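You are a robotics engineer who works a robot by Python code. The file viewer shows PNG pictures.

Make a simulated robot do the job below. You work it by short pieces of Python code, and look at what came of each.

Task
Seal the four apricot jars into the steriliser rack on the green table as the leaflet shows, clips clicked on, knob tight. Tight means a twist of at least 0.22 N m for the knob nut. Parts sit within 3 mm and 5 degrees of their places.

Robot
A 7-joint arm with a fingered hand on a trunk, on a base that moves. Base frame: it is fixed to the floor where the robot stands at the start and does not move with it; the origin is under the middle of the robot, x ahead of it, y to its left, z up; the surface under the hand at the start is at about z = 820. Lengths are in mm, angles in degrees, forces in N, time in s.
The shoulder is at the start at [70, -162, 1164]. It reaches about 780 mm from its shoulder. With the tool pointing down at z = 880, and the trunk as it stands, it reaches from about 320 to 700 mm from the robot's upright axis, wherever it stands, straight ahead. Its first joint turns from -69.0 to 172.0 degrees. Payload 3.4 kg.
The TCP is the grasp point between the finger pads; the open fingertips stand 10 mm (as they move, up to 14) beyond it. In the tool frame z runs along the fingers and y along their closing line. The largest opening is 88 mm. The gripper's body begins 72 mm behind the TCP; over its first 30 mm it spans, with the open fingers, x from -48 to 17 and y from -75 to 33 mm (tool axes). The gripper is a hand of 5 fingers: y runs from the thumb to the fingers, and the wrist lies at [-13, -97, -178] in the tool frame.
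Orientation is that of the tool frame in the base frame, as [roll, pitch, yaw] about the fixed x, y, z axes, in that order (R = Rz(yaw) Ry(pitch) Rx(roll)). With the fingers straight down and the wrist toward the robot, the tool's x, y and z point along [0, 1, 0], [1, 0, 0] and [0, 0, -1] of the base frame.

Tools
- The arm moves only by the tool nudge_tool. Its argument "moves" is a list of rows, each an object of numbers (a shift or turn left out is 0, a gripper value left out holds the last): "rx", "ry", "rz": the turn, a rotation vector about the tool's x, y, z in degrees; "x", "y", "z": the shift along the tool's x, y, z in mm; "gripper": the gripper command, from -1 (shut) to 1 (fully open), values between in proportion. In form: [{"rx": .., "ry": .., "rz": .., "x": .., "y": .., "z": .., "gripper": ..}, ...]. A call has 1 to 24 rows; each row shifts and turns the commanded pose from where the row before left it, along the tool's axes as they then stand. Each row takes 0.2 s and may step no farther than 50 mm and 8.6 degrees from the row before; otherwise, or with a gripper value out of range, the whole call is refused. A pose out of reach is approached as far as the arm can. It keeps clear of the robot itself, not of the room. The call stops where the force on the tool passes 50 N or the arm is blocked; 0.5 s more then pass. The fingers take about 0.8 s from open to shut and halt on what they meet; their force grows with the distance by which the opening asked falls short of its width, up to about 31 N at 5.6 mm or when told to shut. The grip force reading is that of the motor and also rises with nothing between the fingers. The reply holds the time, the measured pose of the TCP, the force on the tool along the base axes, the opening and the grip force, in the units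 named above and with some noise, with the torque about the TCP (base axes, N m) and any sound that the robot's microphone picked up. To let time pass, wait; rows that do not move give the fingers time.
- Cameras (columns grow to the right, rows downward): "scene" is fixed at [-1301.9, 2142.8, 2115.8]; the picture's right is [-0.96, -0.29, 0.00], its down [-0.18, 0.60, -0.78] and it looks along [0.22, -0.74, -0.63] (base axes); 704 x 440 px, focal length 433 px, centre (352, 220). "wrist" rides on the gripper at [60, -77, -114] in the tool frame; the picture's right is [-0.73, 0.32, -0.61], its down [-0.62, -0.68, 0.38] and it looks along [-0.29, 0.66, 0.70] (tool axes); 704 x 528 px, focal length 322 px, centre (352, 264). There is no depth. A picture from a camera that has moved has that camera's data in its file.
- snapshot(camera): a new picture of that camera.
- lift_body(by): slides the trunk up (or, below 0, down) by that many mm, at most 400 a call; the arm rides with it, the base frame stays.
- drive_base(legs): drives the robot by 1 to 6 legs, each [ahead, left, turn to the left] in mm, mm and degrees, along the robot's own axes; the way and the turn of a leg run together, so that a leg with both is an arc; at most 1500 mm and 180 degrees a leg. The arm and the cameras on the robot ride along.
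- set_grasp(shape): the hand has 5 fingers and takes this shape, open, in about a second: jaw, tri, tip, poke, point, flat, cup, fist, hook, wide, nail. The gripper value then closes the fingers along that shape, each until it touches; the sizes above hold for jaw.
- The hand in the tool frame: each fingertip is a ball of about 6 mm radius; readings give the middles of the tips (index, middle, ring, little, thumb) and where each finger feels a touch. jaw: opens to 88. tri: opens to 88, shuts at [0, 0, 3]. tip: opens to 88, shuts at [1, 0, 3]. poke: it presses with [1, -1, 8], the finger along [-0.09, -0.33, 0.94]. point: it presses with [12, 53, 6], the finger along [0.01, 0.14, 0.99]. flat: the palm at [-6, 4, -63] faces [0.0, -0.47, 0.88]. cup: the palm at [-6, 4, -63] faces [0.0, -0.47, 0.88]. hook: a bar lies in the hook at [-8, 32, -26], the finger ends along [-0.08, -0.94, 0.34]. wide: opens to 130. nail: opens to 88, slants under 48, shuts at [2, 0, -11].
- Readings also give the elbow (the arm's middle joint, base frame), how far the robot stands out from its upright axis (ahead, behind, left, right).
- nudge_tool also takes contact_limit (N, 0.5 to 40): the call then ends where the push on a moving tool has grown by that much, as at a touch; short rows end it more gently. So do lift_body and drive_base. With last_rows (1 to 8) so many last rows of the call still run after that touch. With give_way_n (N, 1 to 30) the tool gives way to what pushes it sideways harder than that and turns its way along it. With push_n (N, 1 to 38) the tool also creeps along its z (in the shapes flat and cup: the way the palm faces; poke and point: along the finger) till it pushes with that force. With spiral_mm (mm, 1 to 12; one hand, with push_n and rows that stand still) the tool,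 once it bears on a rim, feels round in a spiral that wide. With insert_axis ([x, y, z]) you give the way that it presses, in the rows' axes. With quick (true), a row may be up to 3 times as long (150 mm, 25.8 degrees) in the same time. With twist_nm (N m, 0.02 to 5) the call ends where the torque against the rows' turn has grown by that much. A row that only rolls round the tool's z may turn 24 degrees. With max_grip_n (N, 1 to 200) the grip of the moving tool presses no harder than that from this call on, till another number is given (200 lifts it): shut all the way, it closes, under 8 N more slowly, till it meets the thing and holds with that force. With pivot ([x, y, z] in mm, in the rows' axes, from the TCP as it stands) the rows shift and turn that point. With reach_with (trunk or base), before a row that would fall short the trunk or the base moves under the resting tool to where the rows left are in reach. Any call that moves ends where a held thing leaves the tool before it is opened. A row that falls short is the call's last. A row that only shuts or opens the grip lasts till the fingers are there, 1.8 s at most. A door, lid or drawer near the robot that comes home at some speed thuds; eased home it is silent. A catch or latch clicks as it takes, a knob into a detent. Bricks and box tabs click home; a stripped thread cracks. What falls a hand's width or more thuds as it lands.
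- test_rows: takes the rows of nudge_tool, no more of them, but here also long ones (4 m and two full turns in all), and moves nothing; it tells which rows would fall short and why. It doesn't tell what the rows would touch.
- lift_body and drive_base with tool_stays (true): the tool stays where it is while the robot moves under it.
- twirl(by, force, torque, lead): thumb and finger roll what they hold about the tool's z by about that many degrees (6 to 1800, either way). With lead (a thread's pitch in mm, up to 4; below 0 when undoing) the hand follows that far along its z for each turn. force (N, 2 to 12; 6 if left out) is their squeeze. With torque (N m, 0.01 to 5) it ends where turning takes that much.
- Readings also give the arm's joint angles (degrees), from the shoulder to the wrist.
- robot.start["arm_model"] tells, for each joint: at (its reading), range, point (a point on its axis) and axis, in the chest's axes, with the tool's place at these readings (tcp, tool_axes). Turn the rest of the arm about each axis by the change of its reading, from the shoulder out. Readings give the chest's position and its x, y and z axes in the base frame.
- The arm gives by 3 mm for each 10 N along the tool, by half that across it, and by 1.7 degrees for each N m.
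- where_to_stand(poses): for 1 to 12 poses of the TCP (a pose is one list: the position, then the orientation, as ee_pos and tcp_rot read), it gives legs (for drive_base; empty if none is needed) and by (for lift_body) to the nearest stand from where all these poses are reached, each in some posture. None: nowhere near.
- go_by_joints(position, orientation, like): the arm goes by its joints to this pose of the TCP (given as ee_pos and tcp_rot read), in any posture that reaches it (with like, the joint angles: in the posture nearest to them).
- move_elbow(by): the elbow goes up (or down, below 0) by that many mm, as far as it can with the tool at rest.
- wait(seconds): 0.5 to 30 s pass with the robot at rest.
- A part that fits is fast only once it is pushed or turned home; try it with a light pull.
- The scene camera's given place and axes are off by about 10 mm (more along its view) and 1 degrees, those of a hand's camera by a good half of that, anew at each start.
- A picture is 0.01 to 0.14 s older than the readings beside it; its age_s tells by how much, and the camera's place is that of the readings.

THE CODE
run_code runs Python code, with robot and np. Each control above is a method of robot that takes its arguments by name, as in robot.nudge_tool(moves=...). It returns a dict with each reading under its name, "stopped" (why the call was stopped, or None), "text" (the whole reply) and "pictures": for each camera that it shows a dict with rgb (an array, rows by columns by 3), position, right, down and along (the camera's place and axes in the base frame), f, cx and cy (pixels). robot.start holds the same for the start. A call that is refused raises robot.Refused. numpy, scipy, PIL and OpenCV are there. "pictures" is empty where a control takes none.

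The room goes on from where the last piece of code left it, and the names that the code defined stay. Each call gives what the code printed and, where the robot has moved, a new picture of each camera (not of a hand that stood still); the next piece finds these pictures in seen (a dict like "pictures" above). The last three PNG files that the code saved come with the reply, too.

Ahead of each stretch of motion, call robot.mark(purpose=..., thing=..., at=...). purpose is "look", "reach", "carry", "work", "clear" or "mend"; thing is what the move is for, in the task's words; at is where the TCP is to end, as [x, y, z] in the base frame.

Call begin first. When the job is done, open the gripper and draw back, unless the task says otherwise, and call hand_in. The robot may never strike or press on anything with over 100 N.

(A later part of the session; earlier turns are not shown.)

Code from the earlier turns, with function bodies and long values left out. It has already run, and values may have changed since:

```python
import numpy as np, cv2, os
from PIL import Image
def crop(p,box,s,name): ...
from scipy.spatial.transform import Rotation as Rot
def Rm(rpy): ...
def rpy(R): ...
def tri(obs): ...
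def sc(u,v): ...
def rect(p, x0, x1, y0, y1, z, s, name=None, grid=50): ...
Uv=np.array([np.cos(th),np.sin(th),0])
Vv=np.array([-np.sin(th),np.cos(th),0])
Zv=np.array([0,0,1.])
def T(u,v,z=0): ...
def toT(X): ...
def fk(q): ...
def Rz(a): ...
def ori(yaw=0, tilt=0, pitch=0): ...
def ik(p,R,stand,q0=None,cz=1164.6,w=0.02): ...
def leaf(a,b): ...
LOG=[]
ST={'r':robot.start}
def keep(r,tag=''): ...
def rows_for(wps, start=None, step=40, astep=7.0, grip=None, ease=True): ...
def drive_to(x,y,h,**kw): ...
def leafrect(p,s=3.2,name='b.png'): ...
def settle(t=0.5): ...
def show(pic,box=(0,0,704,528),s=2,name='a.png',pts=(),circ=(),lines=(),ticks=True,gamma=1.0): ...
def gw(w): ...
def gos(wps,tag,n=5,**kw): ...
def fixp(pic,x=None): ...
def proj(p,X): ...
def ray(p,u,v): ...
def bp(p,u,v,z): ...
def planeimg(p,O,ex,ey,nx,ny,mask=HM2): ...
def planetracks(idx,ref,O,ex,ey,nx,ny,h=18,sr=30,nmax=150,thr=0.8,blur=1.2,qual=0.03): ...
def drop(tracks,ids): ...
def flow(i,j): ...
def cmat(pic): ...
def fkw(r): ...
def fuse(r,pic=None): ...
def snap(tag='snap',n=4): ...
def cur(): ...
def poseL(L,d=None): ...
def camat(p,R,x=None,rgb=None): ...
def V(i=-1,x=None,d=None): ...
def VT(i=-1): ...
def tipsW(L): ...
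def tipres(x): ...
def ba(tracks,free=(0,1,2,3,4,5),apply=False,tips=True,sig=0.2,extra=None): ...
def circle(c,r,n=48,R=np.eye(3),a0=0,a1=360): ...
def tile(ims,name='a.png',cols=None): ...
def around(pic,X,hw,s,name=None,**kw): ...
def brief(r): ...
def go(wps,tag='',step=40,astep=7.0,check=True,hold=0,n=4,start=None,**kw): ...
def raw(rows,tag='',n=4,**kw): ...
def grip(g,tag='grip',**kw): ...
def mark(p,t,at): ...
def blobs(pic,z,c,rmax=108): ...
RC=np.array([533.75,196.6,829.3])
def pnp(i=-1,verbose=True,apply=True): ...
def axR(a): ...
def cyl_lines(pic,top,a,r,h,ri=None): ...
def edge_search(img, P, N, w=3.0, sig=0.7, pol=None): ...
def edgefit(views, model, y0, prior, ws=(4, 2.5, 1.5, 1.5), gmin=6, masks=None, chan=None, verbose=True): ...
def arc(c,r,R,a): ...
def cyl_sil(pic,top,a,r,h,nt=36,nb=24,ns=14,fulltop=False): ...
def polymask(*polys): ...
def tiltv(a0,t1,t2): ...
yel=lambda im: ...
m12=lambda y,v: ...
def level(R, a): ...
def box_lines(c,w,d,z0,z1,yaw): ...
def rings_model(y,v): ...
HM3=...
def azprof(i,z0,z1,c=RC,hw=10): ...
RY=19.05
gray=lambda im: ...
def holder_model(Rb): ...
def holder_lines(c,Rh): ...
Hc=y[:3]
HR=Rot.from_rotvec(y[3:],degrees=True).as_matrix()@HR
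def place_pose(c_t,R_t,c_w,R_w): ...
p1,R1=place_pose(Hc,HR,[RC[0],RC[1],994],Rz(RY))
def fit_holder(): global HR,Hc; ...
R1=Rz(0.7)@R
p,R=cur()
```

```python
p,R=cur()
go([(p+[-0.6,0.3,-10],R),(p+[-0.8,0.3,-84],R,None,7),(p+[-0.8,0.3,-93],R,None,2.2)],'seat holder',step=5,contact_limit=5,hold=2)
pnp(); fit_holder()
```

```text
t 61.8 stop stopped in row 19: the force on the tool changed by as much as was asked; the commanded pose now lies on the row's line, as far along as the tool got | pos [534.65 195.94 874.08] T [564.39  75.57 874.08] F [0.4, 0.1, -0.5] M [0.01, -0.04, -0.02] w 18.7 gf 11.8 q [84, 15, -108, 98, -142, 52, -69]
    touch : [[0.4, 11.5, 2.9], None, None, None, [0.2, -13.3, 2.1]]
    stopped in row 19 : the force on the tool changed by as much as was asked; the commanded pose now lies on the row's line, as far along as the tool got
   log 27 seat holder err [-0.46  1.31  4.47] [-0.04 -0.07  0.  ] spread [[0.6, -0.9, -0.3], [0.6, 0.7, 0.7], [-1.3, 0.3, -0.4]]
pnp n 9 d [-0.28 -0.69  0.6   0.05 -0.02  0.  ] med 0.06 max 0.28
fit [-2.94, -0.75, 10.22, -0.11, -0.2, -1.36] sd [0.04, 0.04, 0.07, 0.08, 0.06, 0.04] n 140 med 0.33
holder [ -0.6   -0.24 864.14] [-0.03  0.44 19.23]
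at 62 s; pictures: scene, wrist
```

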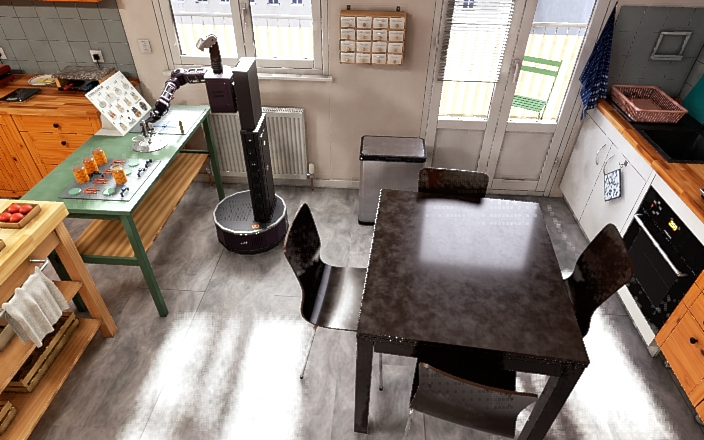

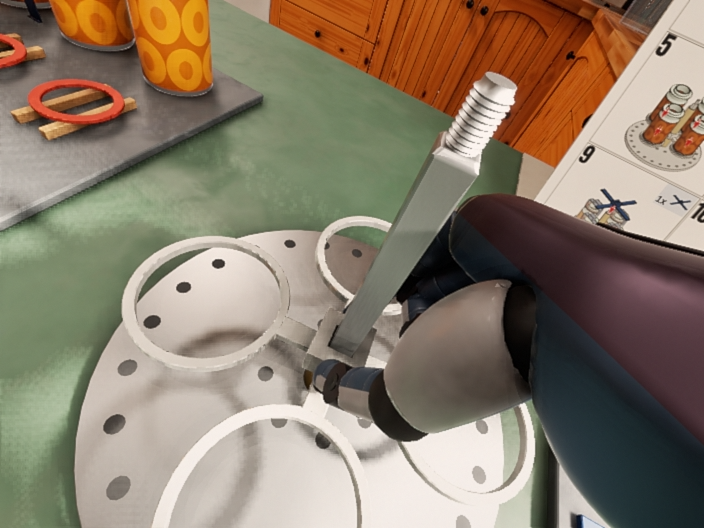

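```python
lb=bp(V(0),278,409,828); d=ray(V(0),307,404); c0=V(0)['position']; t=((lb-c0)[:2]@d[:2])/(d[:2]@d[:2]); lt=c0+t*d; print(lb,lt,toT(lb))
show(V(0),(260,380,330,430),10,'a.png',lines=cyl_lines(V(0),np.r_[lb[:2],lt[2]],Zv,10.2,lt[2]-828,7.5))
p,R=cur(); hx=np.cross(R[:,1],-Zv)
mark('clear','ring holder',p-50*hx+[0,0,70])
grip(gw(40),'open')
go([(p-4*hx+[0,0,14],R,None,15),(p-50*hx+[0,0,70],R,None,30)],'out')
pnp()
for yaw in (10,25,40,55):
    print(yaw,[ (np.round(ik(np.r_[lb[:2],z],ori(yaw,0),(69,-48.5,14.7),ST['r']['joint angles'])[0]).tolist()) for z in (900,1000)], np.round(ik([RC[0],RC[1],1065],ori(yaw,0),(69,-48.5,14.7),ST['r']['joint angles'])[0]))
```

```text
[426.12  12.16 828.  ] [426.68  12.54 903.26] [418.65 -80.36 828.  ]
t 63.3 stop None | pos [534.51 196.01 873.58] T [564.27  75.68 873.58] F [-0.3, 0.7, -0.1] M [-0.03, 0.03, -0.01] w 39.8 gf 0.0 q [84, 15, -108, 98, -142, 52, -69]
    mean force : [0.07, 0.03, 0.26]
   log 28 open
   tips [[-0.8, 25.7, 3.4], [-6.5, -3.0, -40.8], [-21.4, -5.8, -46.4], [-30.7, -6.9, -52.7], [-0.2, -27.2, 2.3]]
t 65.1 stop None | pos [550.53 145.75 945.83] T [569.02  23.14 945.83] F [0.3, -0.1, -0.8] M [-0.03, -0.01, -0.02] w 39.8 gf 0.0 q [94, 26, -106, 108, -132, 52, -75]
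   log 29 out err [-0.05 -2.2   1.15] [-0.03  0.02 -0.01] spread [[-0.3, -0.2, 0.3], [0.6, 0.7, 0.3], [-0.2, -0.6, -0.5]]
pnp n 14 d [-0.59 -0.13  0.18  0.04  0.04 -0.01] med 0.07 max 0.33
10 [[114.0, 9.0, -137.0, 141.0, -136.0, 75.0, -31.0], [132.0, 17.0, -126.0, 144.0, -115.0, 69.0, -45.0]] [ 124.   -3. -116.   89.  -93.   67.  -83.]
25 [[105.0, 23.0, -130.0, 143.0, -146.0, 76.0, -56.0], [125.0, 27.0, -122.0, 144.0, -122.0, 69.0, -63.0]] [ 120.    4. -111.   92.  -99.   63.  -96.]
40 [[91.0, 38.0, -116.0, 143.0, -149.0, 73.0, -86.0], [116.0, 38.0, -114.0, 144.0, -124.0, 67.0, -86.0]] [ 115.    9. -106.   94. -100.   59. -113.]
55 [[80.0, 46.0, -102.0, 141.0, -143.0, 65.0, -114.0], [107.0, 46.0, -105.0, 144.0, -120.0, 61.0, -111.0]] [ 111.   12. -102.   92.  -96.   54. -134.]
at 65 s; pictures: scene, wrist, a.png
```

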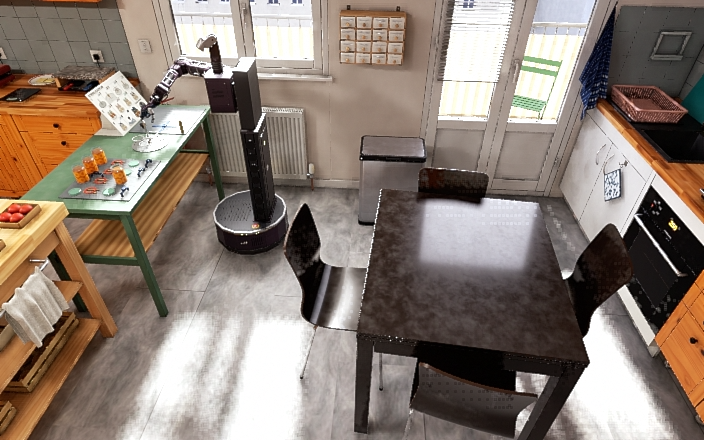

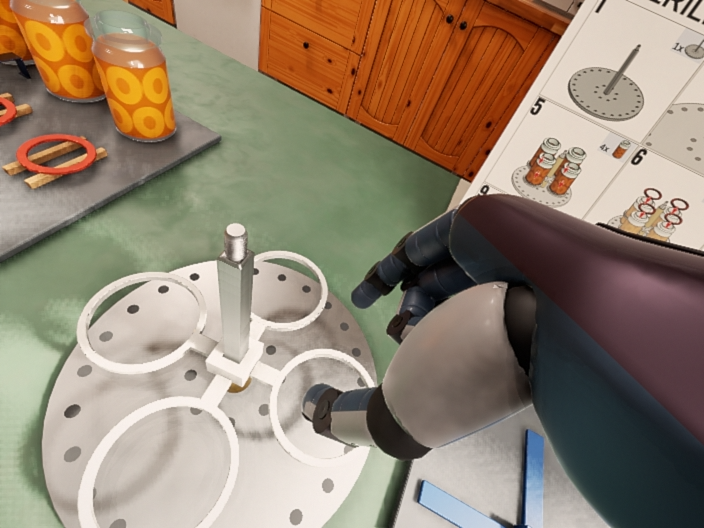

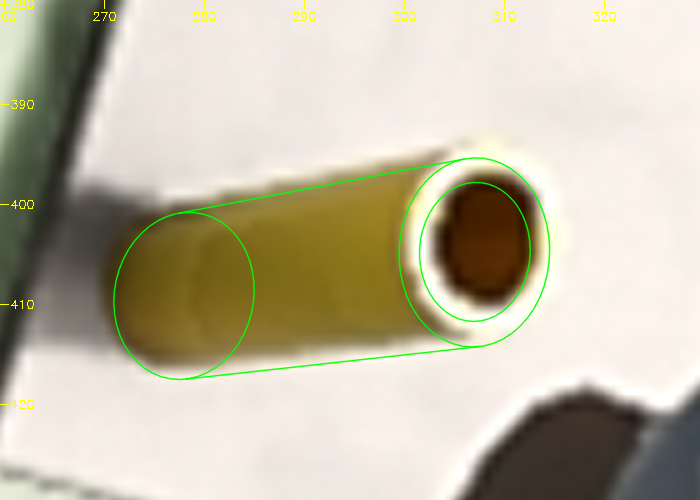

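```python
LS=np.array([426.5,13.3,908.])
mark('reach','long spacer sleeve',LS-[0,0,9])
r=robot.lift_body(by=80); ST['r']=r; brief(r)
r=robot.set_grasp(shape='tri'); ST['r']=r; snap('tri')
Rg=ori(35,0)
go([(LS+[0,0,50]-12*Rg[:,1],Rg,gw(46))],'over long',step=38)
around(V(),LS-[0,0,30],70,6,'a.png',lines=cyl_lines(V(),LS,Zv,10.2,80,7.5));
```

```text
t 66.6 stop None | pos [ 550.65  145.95 1025.05] T [ 569.18   23.31 1025.05] F [-0.3, 0.0, 1.0] M [0.02, -0.01, 0.0] w 39.8 gf 0.0 q [95, 26, -107, 108, -132, 52, -74]
TEST: would fall short: row 7 (row 7: joint 4 at its end (1 is at the shoulder); short by 4.0 mm and 0.0 degrees; the last pose is in reach with the trunk moved by 50.0 mm; with reach_with the robot looks for a place from which the rows are in reach)
fingertips at the last pose, as now bent (base frame): [[454.0, 40.0, 955.0], [459.0, 26.0, 954.0], [425.0, -14.0, 1004.0], [430.0, -23.0, 1010.0], [378.0, -22.0, 956.0]]
Traceback (most recent call last):
  File "code43", line 7, in <module>
    go([(LS+[0,0,50]-12*Rg[:,1],Rg,gw(46))],'over long',step=38)
    ~~^^^^^^^^^^^^^^^^^^^^^^^^^^^^^^^^^^^^^^^^^^^^^^^^^^^^^^^^^^
  File "code19", line 12, in go
    if 'every row is in reach' not in t['text']: print('TEST:',t['text']); raise RuntimeError('rows fall short')
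                                                                           ^^^^^^^^^^^^^^^^^^^^^^^^^^^^^^^^^^^^^
RuntimeError: rows fall short
at 67 s; pictures: scene, wrist
```

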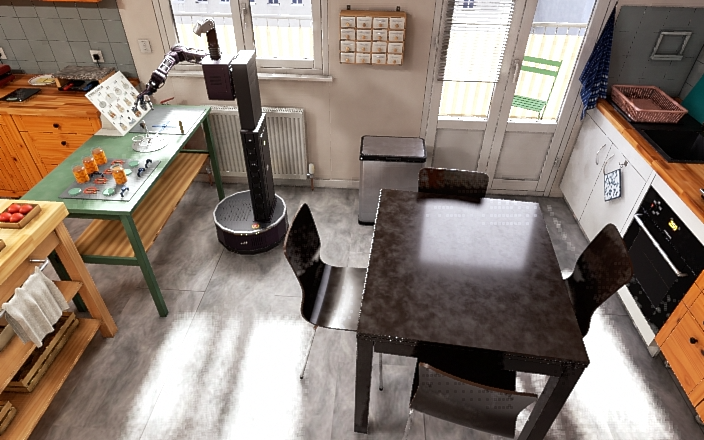

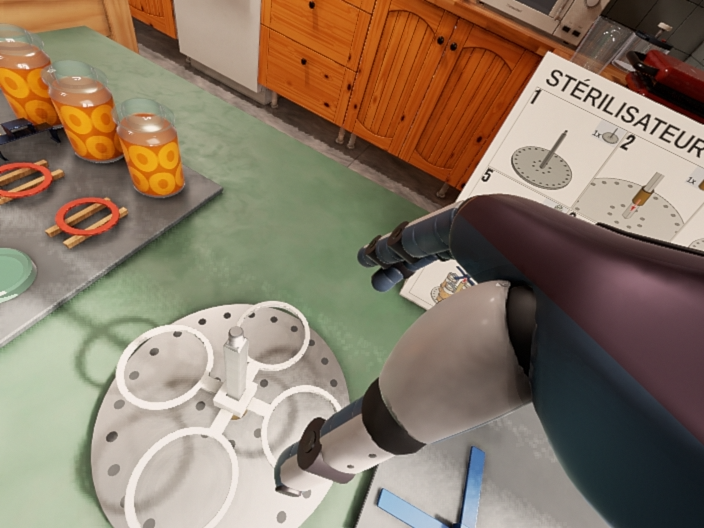

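```python
Rg=ori(45,0)
go([(LS+[12,10,58],Rg,gw(46)),(LS+[0,0,38],Rg)],'over long',step=38)
around(V(),LS-[0,0,30],70,6,'a.png',lines=cyl_lines(V(),LS,Zv,10.2,80,7.5));
```

```text
t 70.1 stop None | pos [426.98  13.79 946.23] T [419.84 -78.95 946.23] F [0.2, -0.2, 0.3] M [-0.02, -0.03, 0.01] w 45.8 gf 0.0 q [92, 36, -124, 140, -156, 66, -86]
   log 31 over long err [0.48 0.49 0.23] [ 0.02 -0.27  0.23] spread [[0.2, 0.1, 0.6], [0.5, 0.5, -0.2], [-0.7, -0.6, -0.4]]
at 70 s; pictures: scene, wrist, a.png
```

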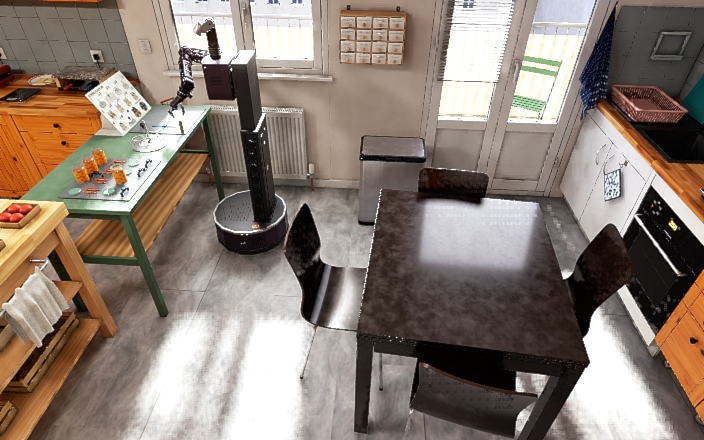

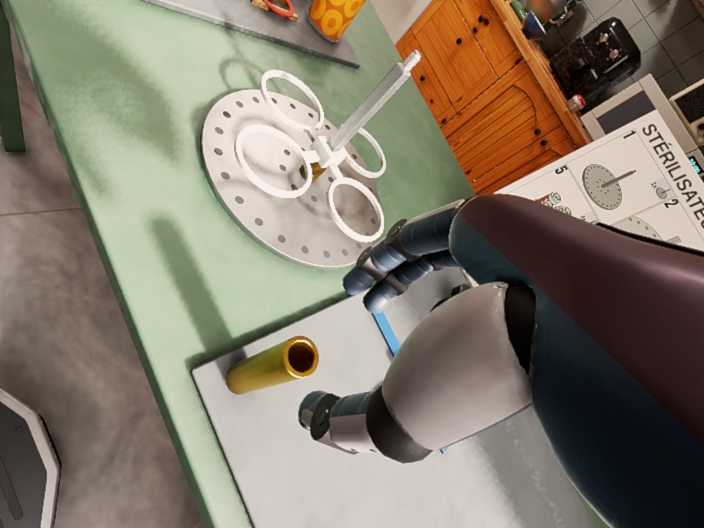

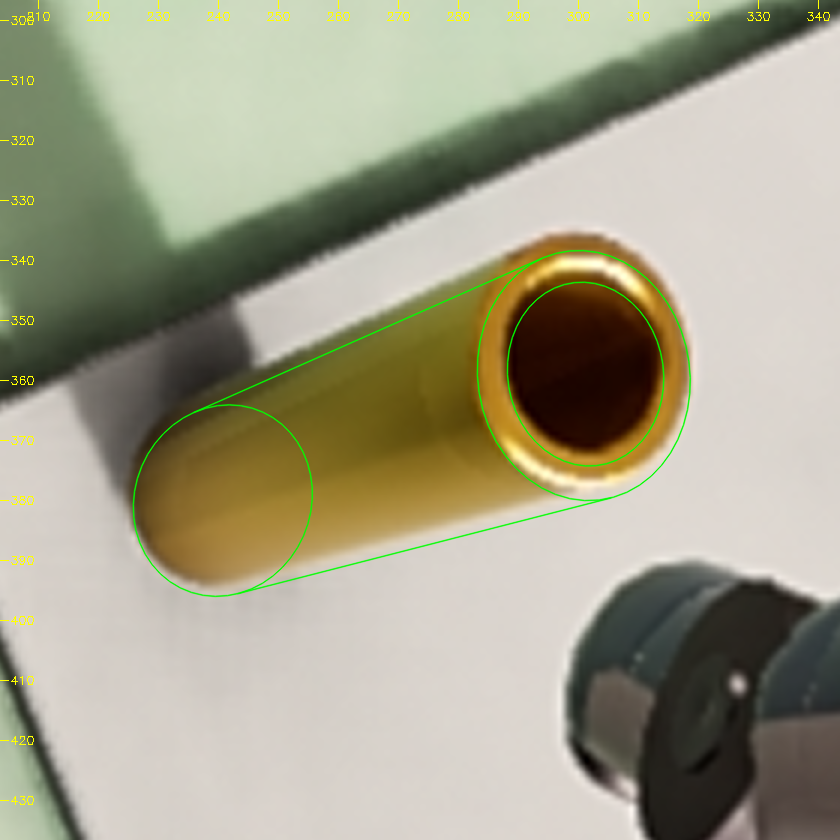

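```python
y=edgefit([V(),V(0)],lambda y,v:cyl_sil(v,y[:3],Zv,y[3],y[4]),[*LS,10.3,80],[3,3,3,.2,3],chan=yel); LS=y[:3]; LH=y[4]; LR=y[3]
pg=LS+[0,0,-10]+0.8*Rg[:,1]
go([(pg+[0,0,20],Rg),(pg,Rg,None,10)],'at long',step=16)
y=edgefit([V()],lambda y,v:cyl_sil(v,y[:3],Zv,LR,LH),LS,[3,3,1],chan=yel); p,R=cur(); tL=R.T@(y-p); aL=R.T@Zv; print('top in tool',tL)
around(V(),LS-[0,0,30],70,6,'a.png',lines=cyl_lines(V(),y,Zv,LR,LH,7.5));
```

```text
fit [425.64, 14.54, 909.69, 9.79, 79.91] sd [0.12, 0.03, 0.23, 0.04, 0.31] n 138 med 0.22
t 71.3 stop None | pos [425.67  14.69 900.47] T [418.76 -77.79 900.47] F [-0.1, -0.3, 0.3] M [0.01, 0.0, 0.0] w 45.8 gf 0.1 q [82, 36, -124, 134, -163, 65, -87]
   log 32 at long err [-0.54 -0.41  0.78] [-0.11  0.1   0.01] spread [[0.0, 0.6, 0.0], [0.3, 0.2, 0.1], [-0.3, -0.8, -0.1]]
fit [425.54, 15.07, 909.9] sd [0.13, 0.03, 0.15] n 87 med 0.2
top in tool [ 0.35  0.15 -9.44]
at 71 s; pictures: scene, wrist, a.png
```

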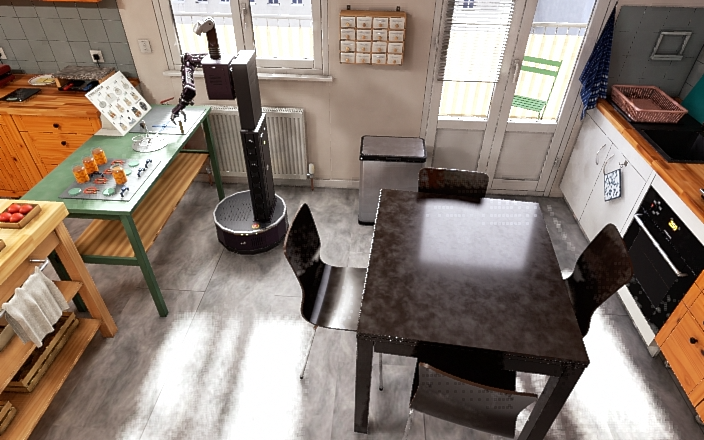

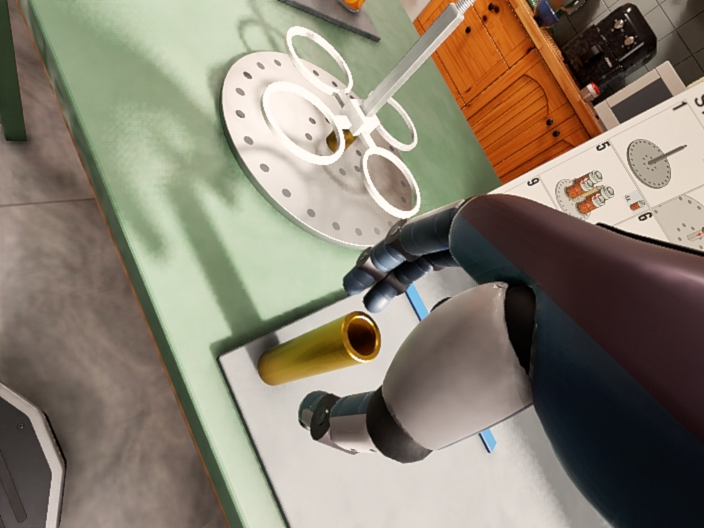

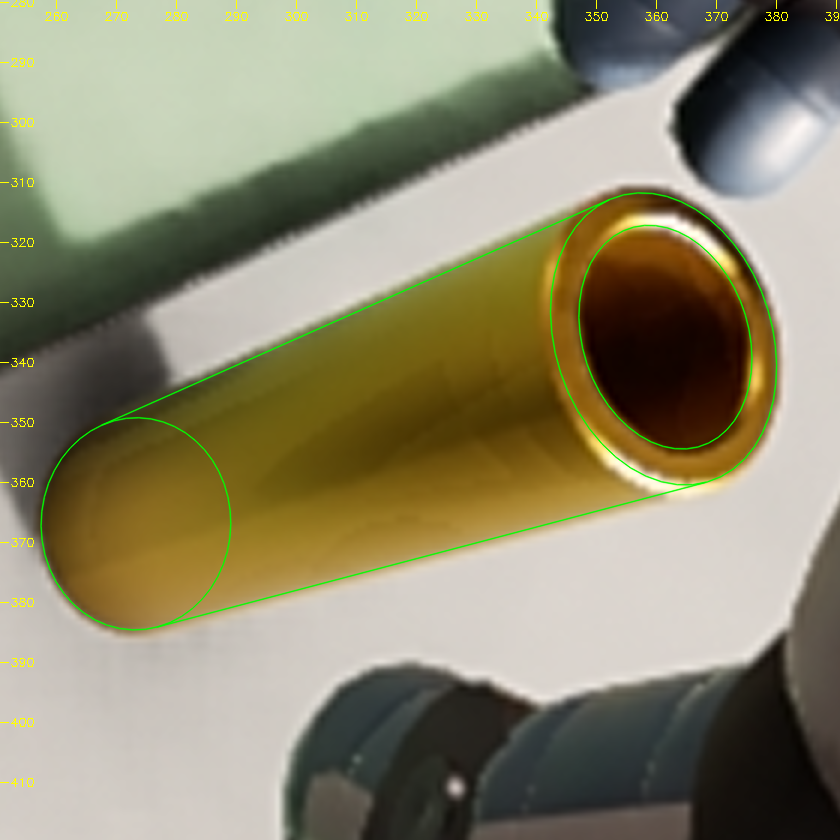

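```python
r=raw([{'y':0.8},{'gripper':-1.0}],'grip long',max_grip_n=12); print(r['fingertips'])
thumbm=polymask([(312,368),(322,354),(345,354),(352,360),(385,361),(385,400),(310,400)])
def fit_long(i=-1):
    global tL,aL
    c=tL-12*aL; a_=aL.copy()
    y=edgefit([VT(i)],lambda y,v:cyl_sil(v,y[:3]+12*tiltv(a_,*y[3:5]),tiltv(a_,*y[3:5]),LR,LH,ns=30),[*c,0,0],[1.5,1.5,0.5,5,5],chan=yel,masks=[thumbm],ws=(7,5,2.5,1.5,1.5))
    aL=tiltv(a_,*y[3:5]); tL=y[:3]+12*aL; print('top',tL,'axis',aL*57.3,'bottom',tL-LH*aL)
    return show(VT(i),(240,280,400,410),5,None,lines=cyl_lines(VT(i),tL,aL,LR,LH,7.5))
im1=fit_long()
mark('carry','long spacer sleeve',[RC[0],RC[1],946])
p,R=cur()
go([(p+[0,0,20],R,None,10),(p+[25,35,80],ori(42,0)),(np.r_[RC[:2],1062]+T(-8,-22,0),ori(38,0))],'long by rod',step=38)
im2=fit_long(); pnp(); tile([im1,im2])
```

```text
t 73.2 stop None | pos [427.07  14.88 899.18] T [420.17 -77.9  899.18] F [0.0, -0.6, -0.2] M [0.0, -0.02, -0.04] w 13.8 gf 8.5 q [82, 36, -124, 134, -163, 65, -87]
    touch : [[5.2, 8.1, 3.1], [-4.4, 7.9, 2.9], None, None, [-0.4, -10.3, 2.4]]
   log 33 grip long
[[6.4, 10.8, 3.1], [-6.9, 11.2, 2.3], [-20.5, -4.5, -48.1], [-31.4, -6.5, -53.8], [0.2, -14.2, 3.4]]
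fit [1.08, -1.64, 1.81, 0.3, -0.46] sd [0.2, 0.25, 0.31, 0.12, 0.15] n 98 med 0.15
top [  1.01  -1.76 -10.19] axis [ -0.31  -0.61 -57.3 ] bottom [ 1.44 -0.91 69.71]
t 76.1 stop None | pos [ 531.44  175.28 1060.69] T [ 556.78   56.1  1060.69] F [-0.5, -0.4, -1.3] M [0.02, -0.01, 0.01] w 13.1 gf 11.6 q [104, 13, -106, 101, -117, 62, -103]
    touch : [[4.7, 7.8, 2.6], [-5.3, 7.6, 3.4], None, None, [0.0, -9.7, 2.3]]
   log 34 long by rod err [ 0.74  1.89 -1.31] [ 0.02 -0.18 -0.1 ] spread [[0.9, -0.4, -0.2], [-0.2, 0.0, 0.8], [-0.7, 0.4, -0.6]]
fit [1.32, -1.03, 1.38, 2.1, 1.94] sd [0.19, 0.24, 0.29, 0.12, 0.15] n 100 med 0.13
top [  0.82  -0.75 -10.61] axis [ -2.4    1.33 -57.23] bottom [ 4.16 -2.6  69.21]
pnp n 15 d [ 0.29 -0.62  0.63  0.05 -0.   -0.03] med 0.08 max 0.32
at 76 s; pictures: scene, wrist, a.png
```

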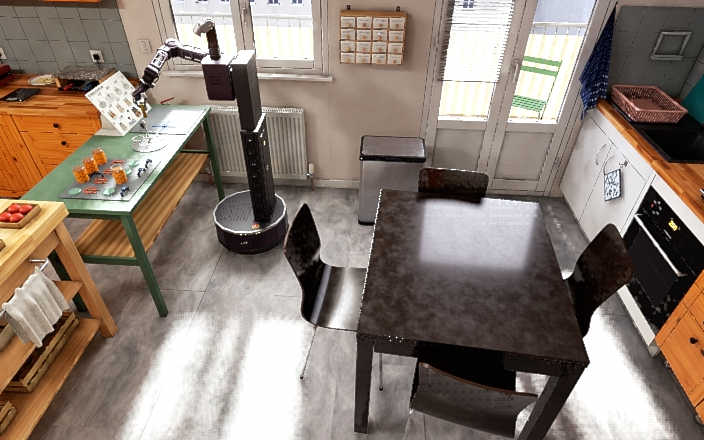

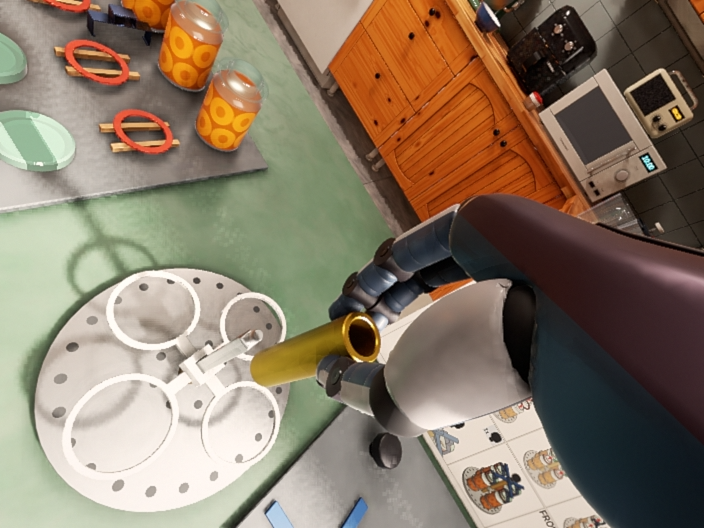

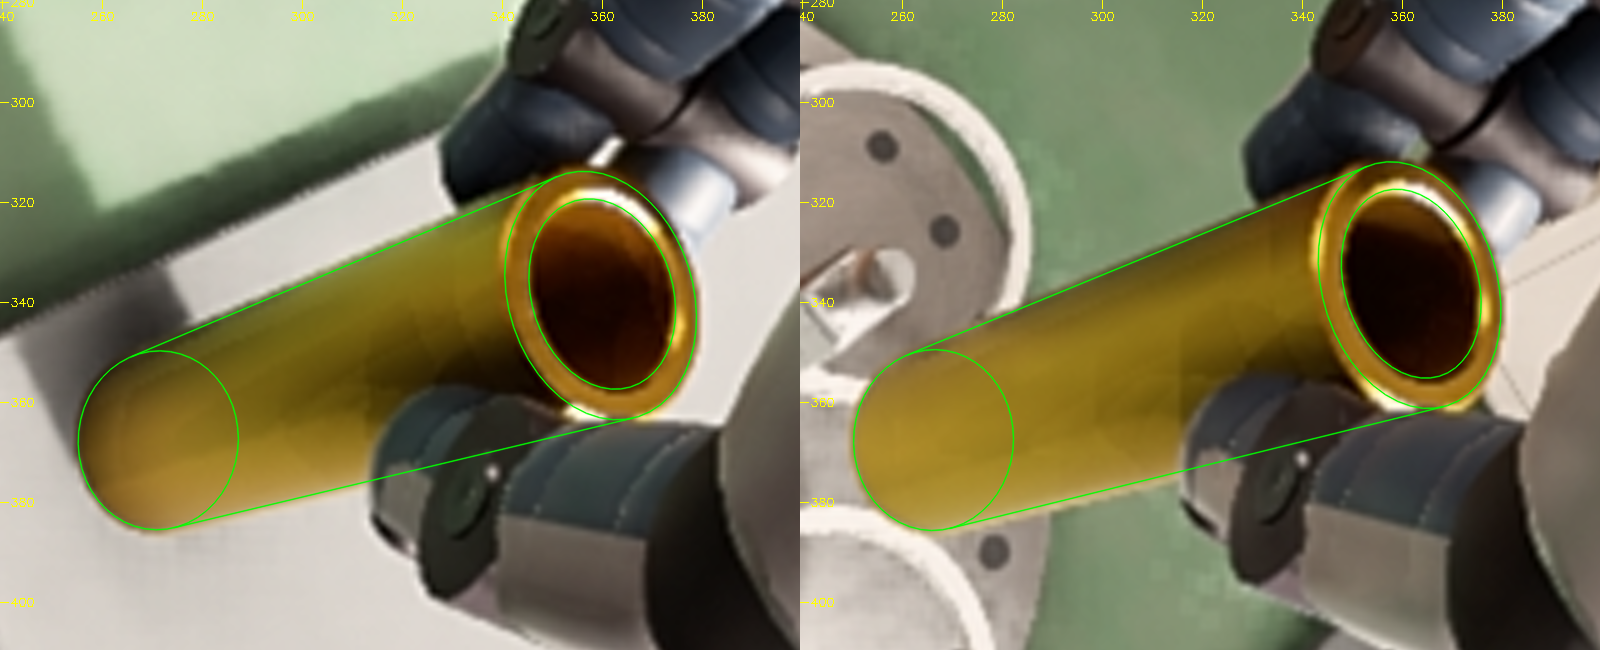

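```python
p,R=cur(); Ri=level(R,aL); bL=tL-LH*aL
tgt=np.array([RC[0],RC[1],985])-Ri@bL
go([(tgt+[0,0,4],Ri),(tgt,Ri)],'long over rod',step=13)
pnp(); im=fit_long(); p,R=cur(); print('bottom',p+R@(tL-LH*aL)-[RC[0],RC[1],0],'axis',R@aL*57.3)
tile([im])
```

```text
t 77.1 stop None | pos [ 533.86  194.83 1054.39] T [ 563.37   74.66 1054.39] F [0.0, -0.2, -1.5] M [-0.01, 0.0, -0.02] w 13.1 gf 12.3 q [103, 8, -106, 97, -118, 62, -103]
    touch : [[4.7, 7.6, 2.8], [-4.6, 7.7, 3.3], None, None, [-0.5, -10.0, 2.2]]
   log 35 long over rod err [-1.45 -1.39  0.02] [-0.04  0.35  0.11] spread [[0.6, -0.5, 0.1], [-0.1, 0.1, 0.7], [-0.6, 0.4, -0.8]]
pnp n 13 d [ 0.57 -0.01  0.84  0.02 -0.01 -0.06] med 0.06 max 0.19
fit [1.28, -0.96, 1.44, 0.19, 0.1] sd [0.2, 0.24, 0.3, 0.13, 0.15] n 99 med 0.16
top [  0.74  -0.66 -10.54] axis [ -2.59   1.43 -57.22] bottom [ 4.35 -2.65 69.26]
bottom [ -1.45  -1.31 985.82] axis [ 0.54 -0.07 57.3 ]
at 77 s; pictures: scene, wrist, a.png
```

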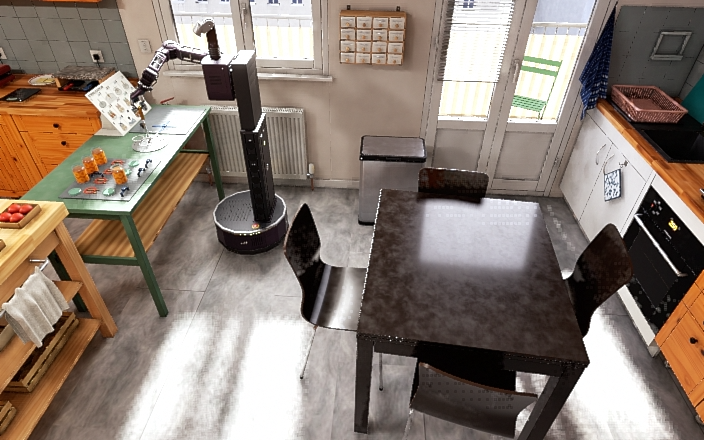

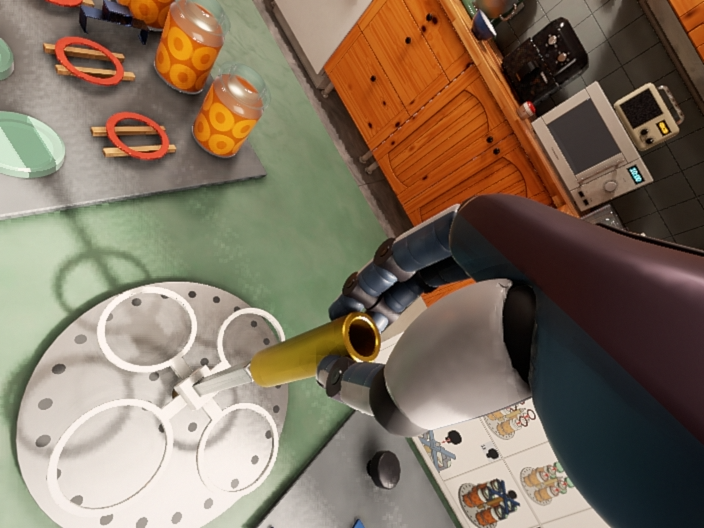

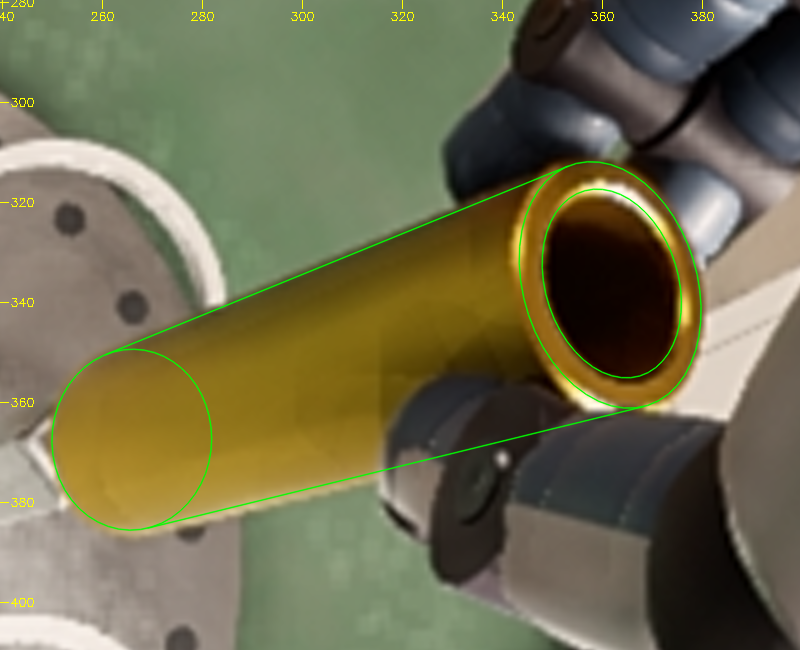

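```python
def belief(al=0.5):
    p,R=cur()
    if ST.get('tgt') is not None and np.linalg.norm(ST['tgt'][0]-p)<5:
        pt,Rt=ST['tgt']; return p+al*(pt-p),R@Rot.from_rotvec(al*Rot.from_matrix(R.T@Rt).as_rotvec()).as_matrix()
    return p,R
def go(wps,tag='',step=40,astep=7.0,check=True,hold=0,n=4,start=None,**kw):
    start=start if start is not None else belief()
    rows=rows_for(wps,start=start,step=step,astep=astep)+[{'x':0.0}]*hold
    assert len(rows)<=24,len(rows)
    if check:
        t=robot.test_rows(moves=rows)
        if 'every row is in reach' not in t['text']: print('TEST:',t['text']); raise RuntimeError('rows fall short')
    r=robot.nudge_tool(moves=rows,**kw); ST['r']=r; snap(tag,n); brief(r)
    p,R=cur(); w=wps[-1]
    ST['tgt']=None if r['stopped'] else (np.array(w[0],float),w[1])
    print('   log',len(LOG)-1,tag,'err',p-np.array(w[0]),Rot.from_matrix(R@w[1].T).as_rotvec(degrees=True))
    return r
ST['tgt']=(tgt,Ri)
p,R=cur(); Ri=level(R,aL); bL=tL-LH*aL; q=lambda z:np.array([RC[0],RC[1],z])-Ri@bL
go([(q(982),Ri),(q(962),Ri,None,4),(q(935),Ri,None,7)],'thread long',step=5,contact_limit=4,hold=2)
pnp(); im=fit_long(); p,R=cur(); print('bottom',p+R@(tL-LH*aL)-[RC[0],RC[1],0],'axis',R@aL*57.3)
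```

```text
t 79.9 stop None | pos [ 534.94  195.93 1004.1 ] T [ 564.67   75.51 1004.1 ] F [0.0, -0.2, -1.1] M [0.0, 0.01, 0.0] w 13.1 gf 11.9 q [97, 7, -110, 96, -126, 60, -99]
    mean force : [0.46, 0.18, -1.0]
    touch : [[5.1, 8.3, 3.1], [-4.9, 8.3, 3.7], None, None, [-0.5, -11.0, 2.6]]
   log 36 thread long err [-0.28 -0.28 -0.33] [0.22 0.08 0.01]
pnp n 11 d [-0.07 -0.59  0.49  0.05  0.03 -0.01] med 0.06 max 0.22
fit [1.09, -0.76, 1.64, 0.16, 0.15] sd [0.2, 0.25, 0.31, 0.13, 0.16] n 99 med 0.24
top [  0.51  -0.43 -10.34] axis [ -2.75   1.58 -57.21] bottom [ 4.34 -2.63 69.45]
bottom [ -0.45  -0.54 934.98] axis [ 0.32 -0.3  57.3 ]
at 80 s; pictures: scene, wrist
```

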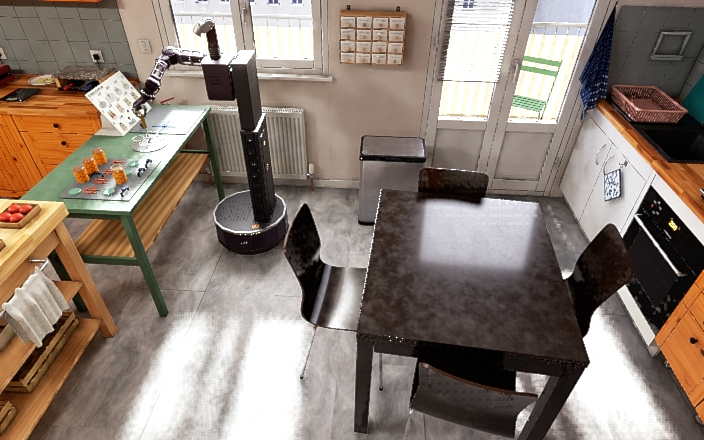

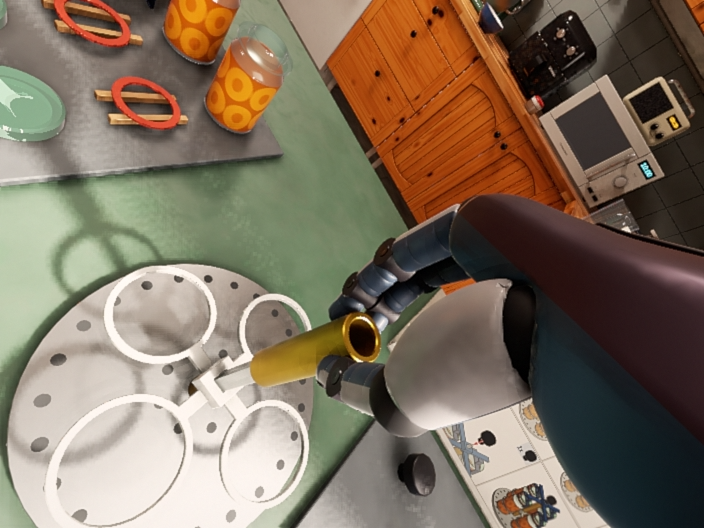

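```python
go([(q(882),Ri,None,7.5),(q(874),Ri,None,2)],'seat long',contact_limit=4,hold=2)
pnp(); im=fit_long(); p,R=cur(); print('bottom',p+R@(tL-LH*aL)-[RC[0],RC[1],0],'top',p+R@tL)
```

```text
t 83.4 stop None | pos [535.25 196.24 944.88] T [565.04  75.73 944.88] F [0.4, -0.9, 2.2] M [-0.01, -0.03, 0.03] w 12.9 gf 11.1 q [90, 5, -114, 92, -134, 58, -96]
    mean force : [-0.16, -0.24, 2.01]
    touch : [[5.3, 7.6, 3.4], [-4.7, 7.9, 5.3], None, None, [0.0, -9.6, 1.9]]
   log 37 seat long err [0.03 0.03 1.45] [-0.16 -0.13  0.08]
pnp n 10 d [-0.27 -0.47  0.74  0.02  0.08 -0.06] med 0.05 max 0.09
fit [0.56, -0.41, 1.77, 0.6, 0.28] sd [0.21, 0.25, 0.29, 0.15, 0.17] n 88 med 0.15
top [ -0.14  -0.02 -10.2 ] axis [ -3.35   1.85 -57.17] bottom [ 4.53 -2.61 69.53]
bottom [ -0.23  -0.45 875.92] top [534.56 195.88 955.82]
at 83 s; pictures: scene, wrist
```

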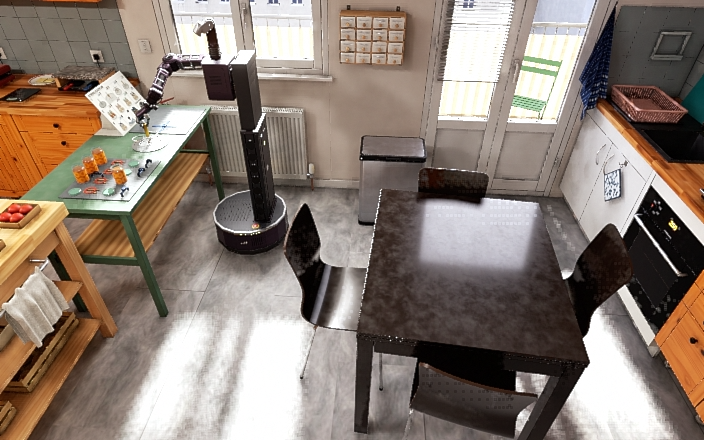

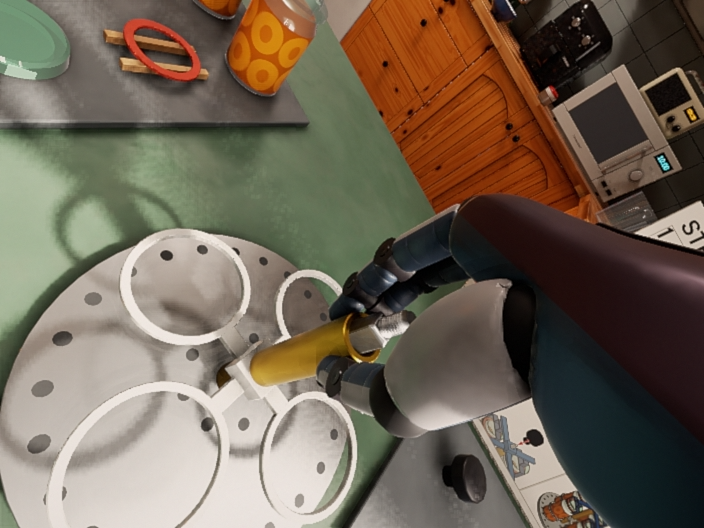

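```python
def rectT(p,u0,u1,v0,v1,z,s,name=None,grid=50):
    us=np.arange(u1,u0,-1/s); vs=np.arange(v1,v0,-1/s); Ug,Vg=np.meshgrid(us,vs,indexing='ij')
    X=Ug[...,None]*Uv+Vg[...,None]*Vv+z*Zv; uv=proj(p,X).astype(np.float32); uv[((X-p['position'])@p['along'])<5]=-10
    im=cv2.remap(p['rgb'],uv[...,0],uv[...,1],cv2.INTER_CUBIC)
    if grid:
        for x in np.arange(np.ceil(u0/grid)*grid,u1,grid):
            r=int((u1-x)*s); cv2.putText(im,str(int(x)),(2,r+4),0,0.4,(255,255,0),1)
            for y in np.arange(np.ceil(v0/grid)*grid,v1,grid): cv2.drawMarker(im,(int((v1-y)*s),r),(255,0,255),cv2.MARKER_CROSS,5,1)
        for y in np.arange(np.ceil(v0/grid)*grid,v1,grid): cv2.putText(im,str(int(y)),(int((v1-y)*s)-12,12),0,0.4,(255,255,0),1)
    if name: Image.fromarray(im).save(name)
    return im
tile([rectT(V(i),420,820,250,720,829,1.7) for i in (1,12)],'a.png')
tile([show(V(12),(0,10,290,290),2.8,None),show(V(15),(0,0,330,230),2.8,None)],'b.png')
sc_now=np.mean([robot.snapshot(camera='scene')['pictures']['scene']['rgb'].astype(float) for i in range(8)],0).astype(np.uint8)
show(dict(rgb=sc_now),(55,135,170,210),12,'c.png');
```

```text
at 83 s; pictures: a.png, b.png, c.png
```

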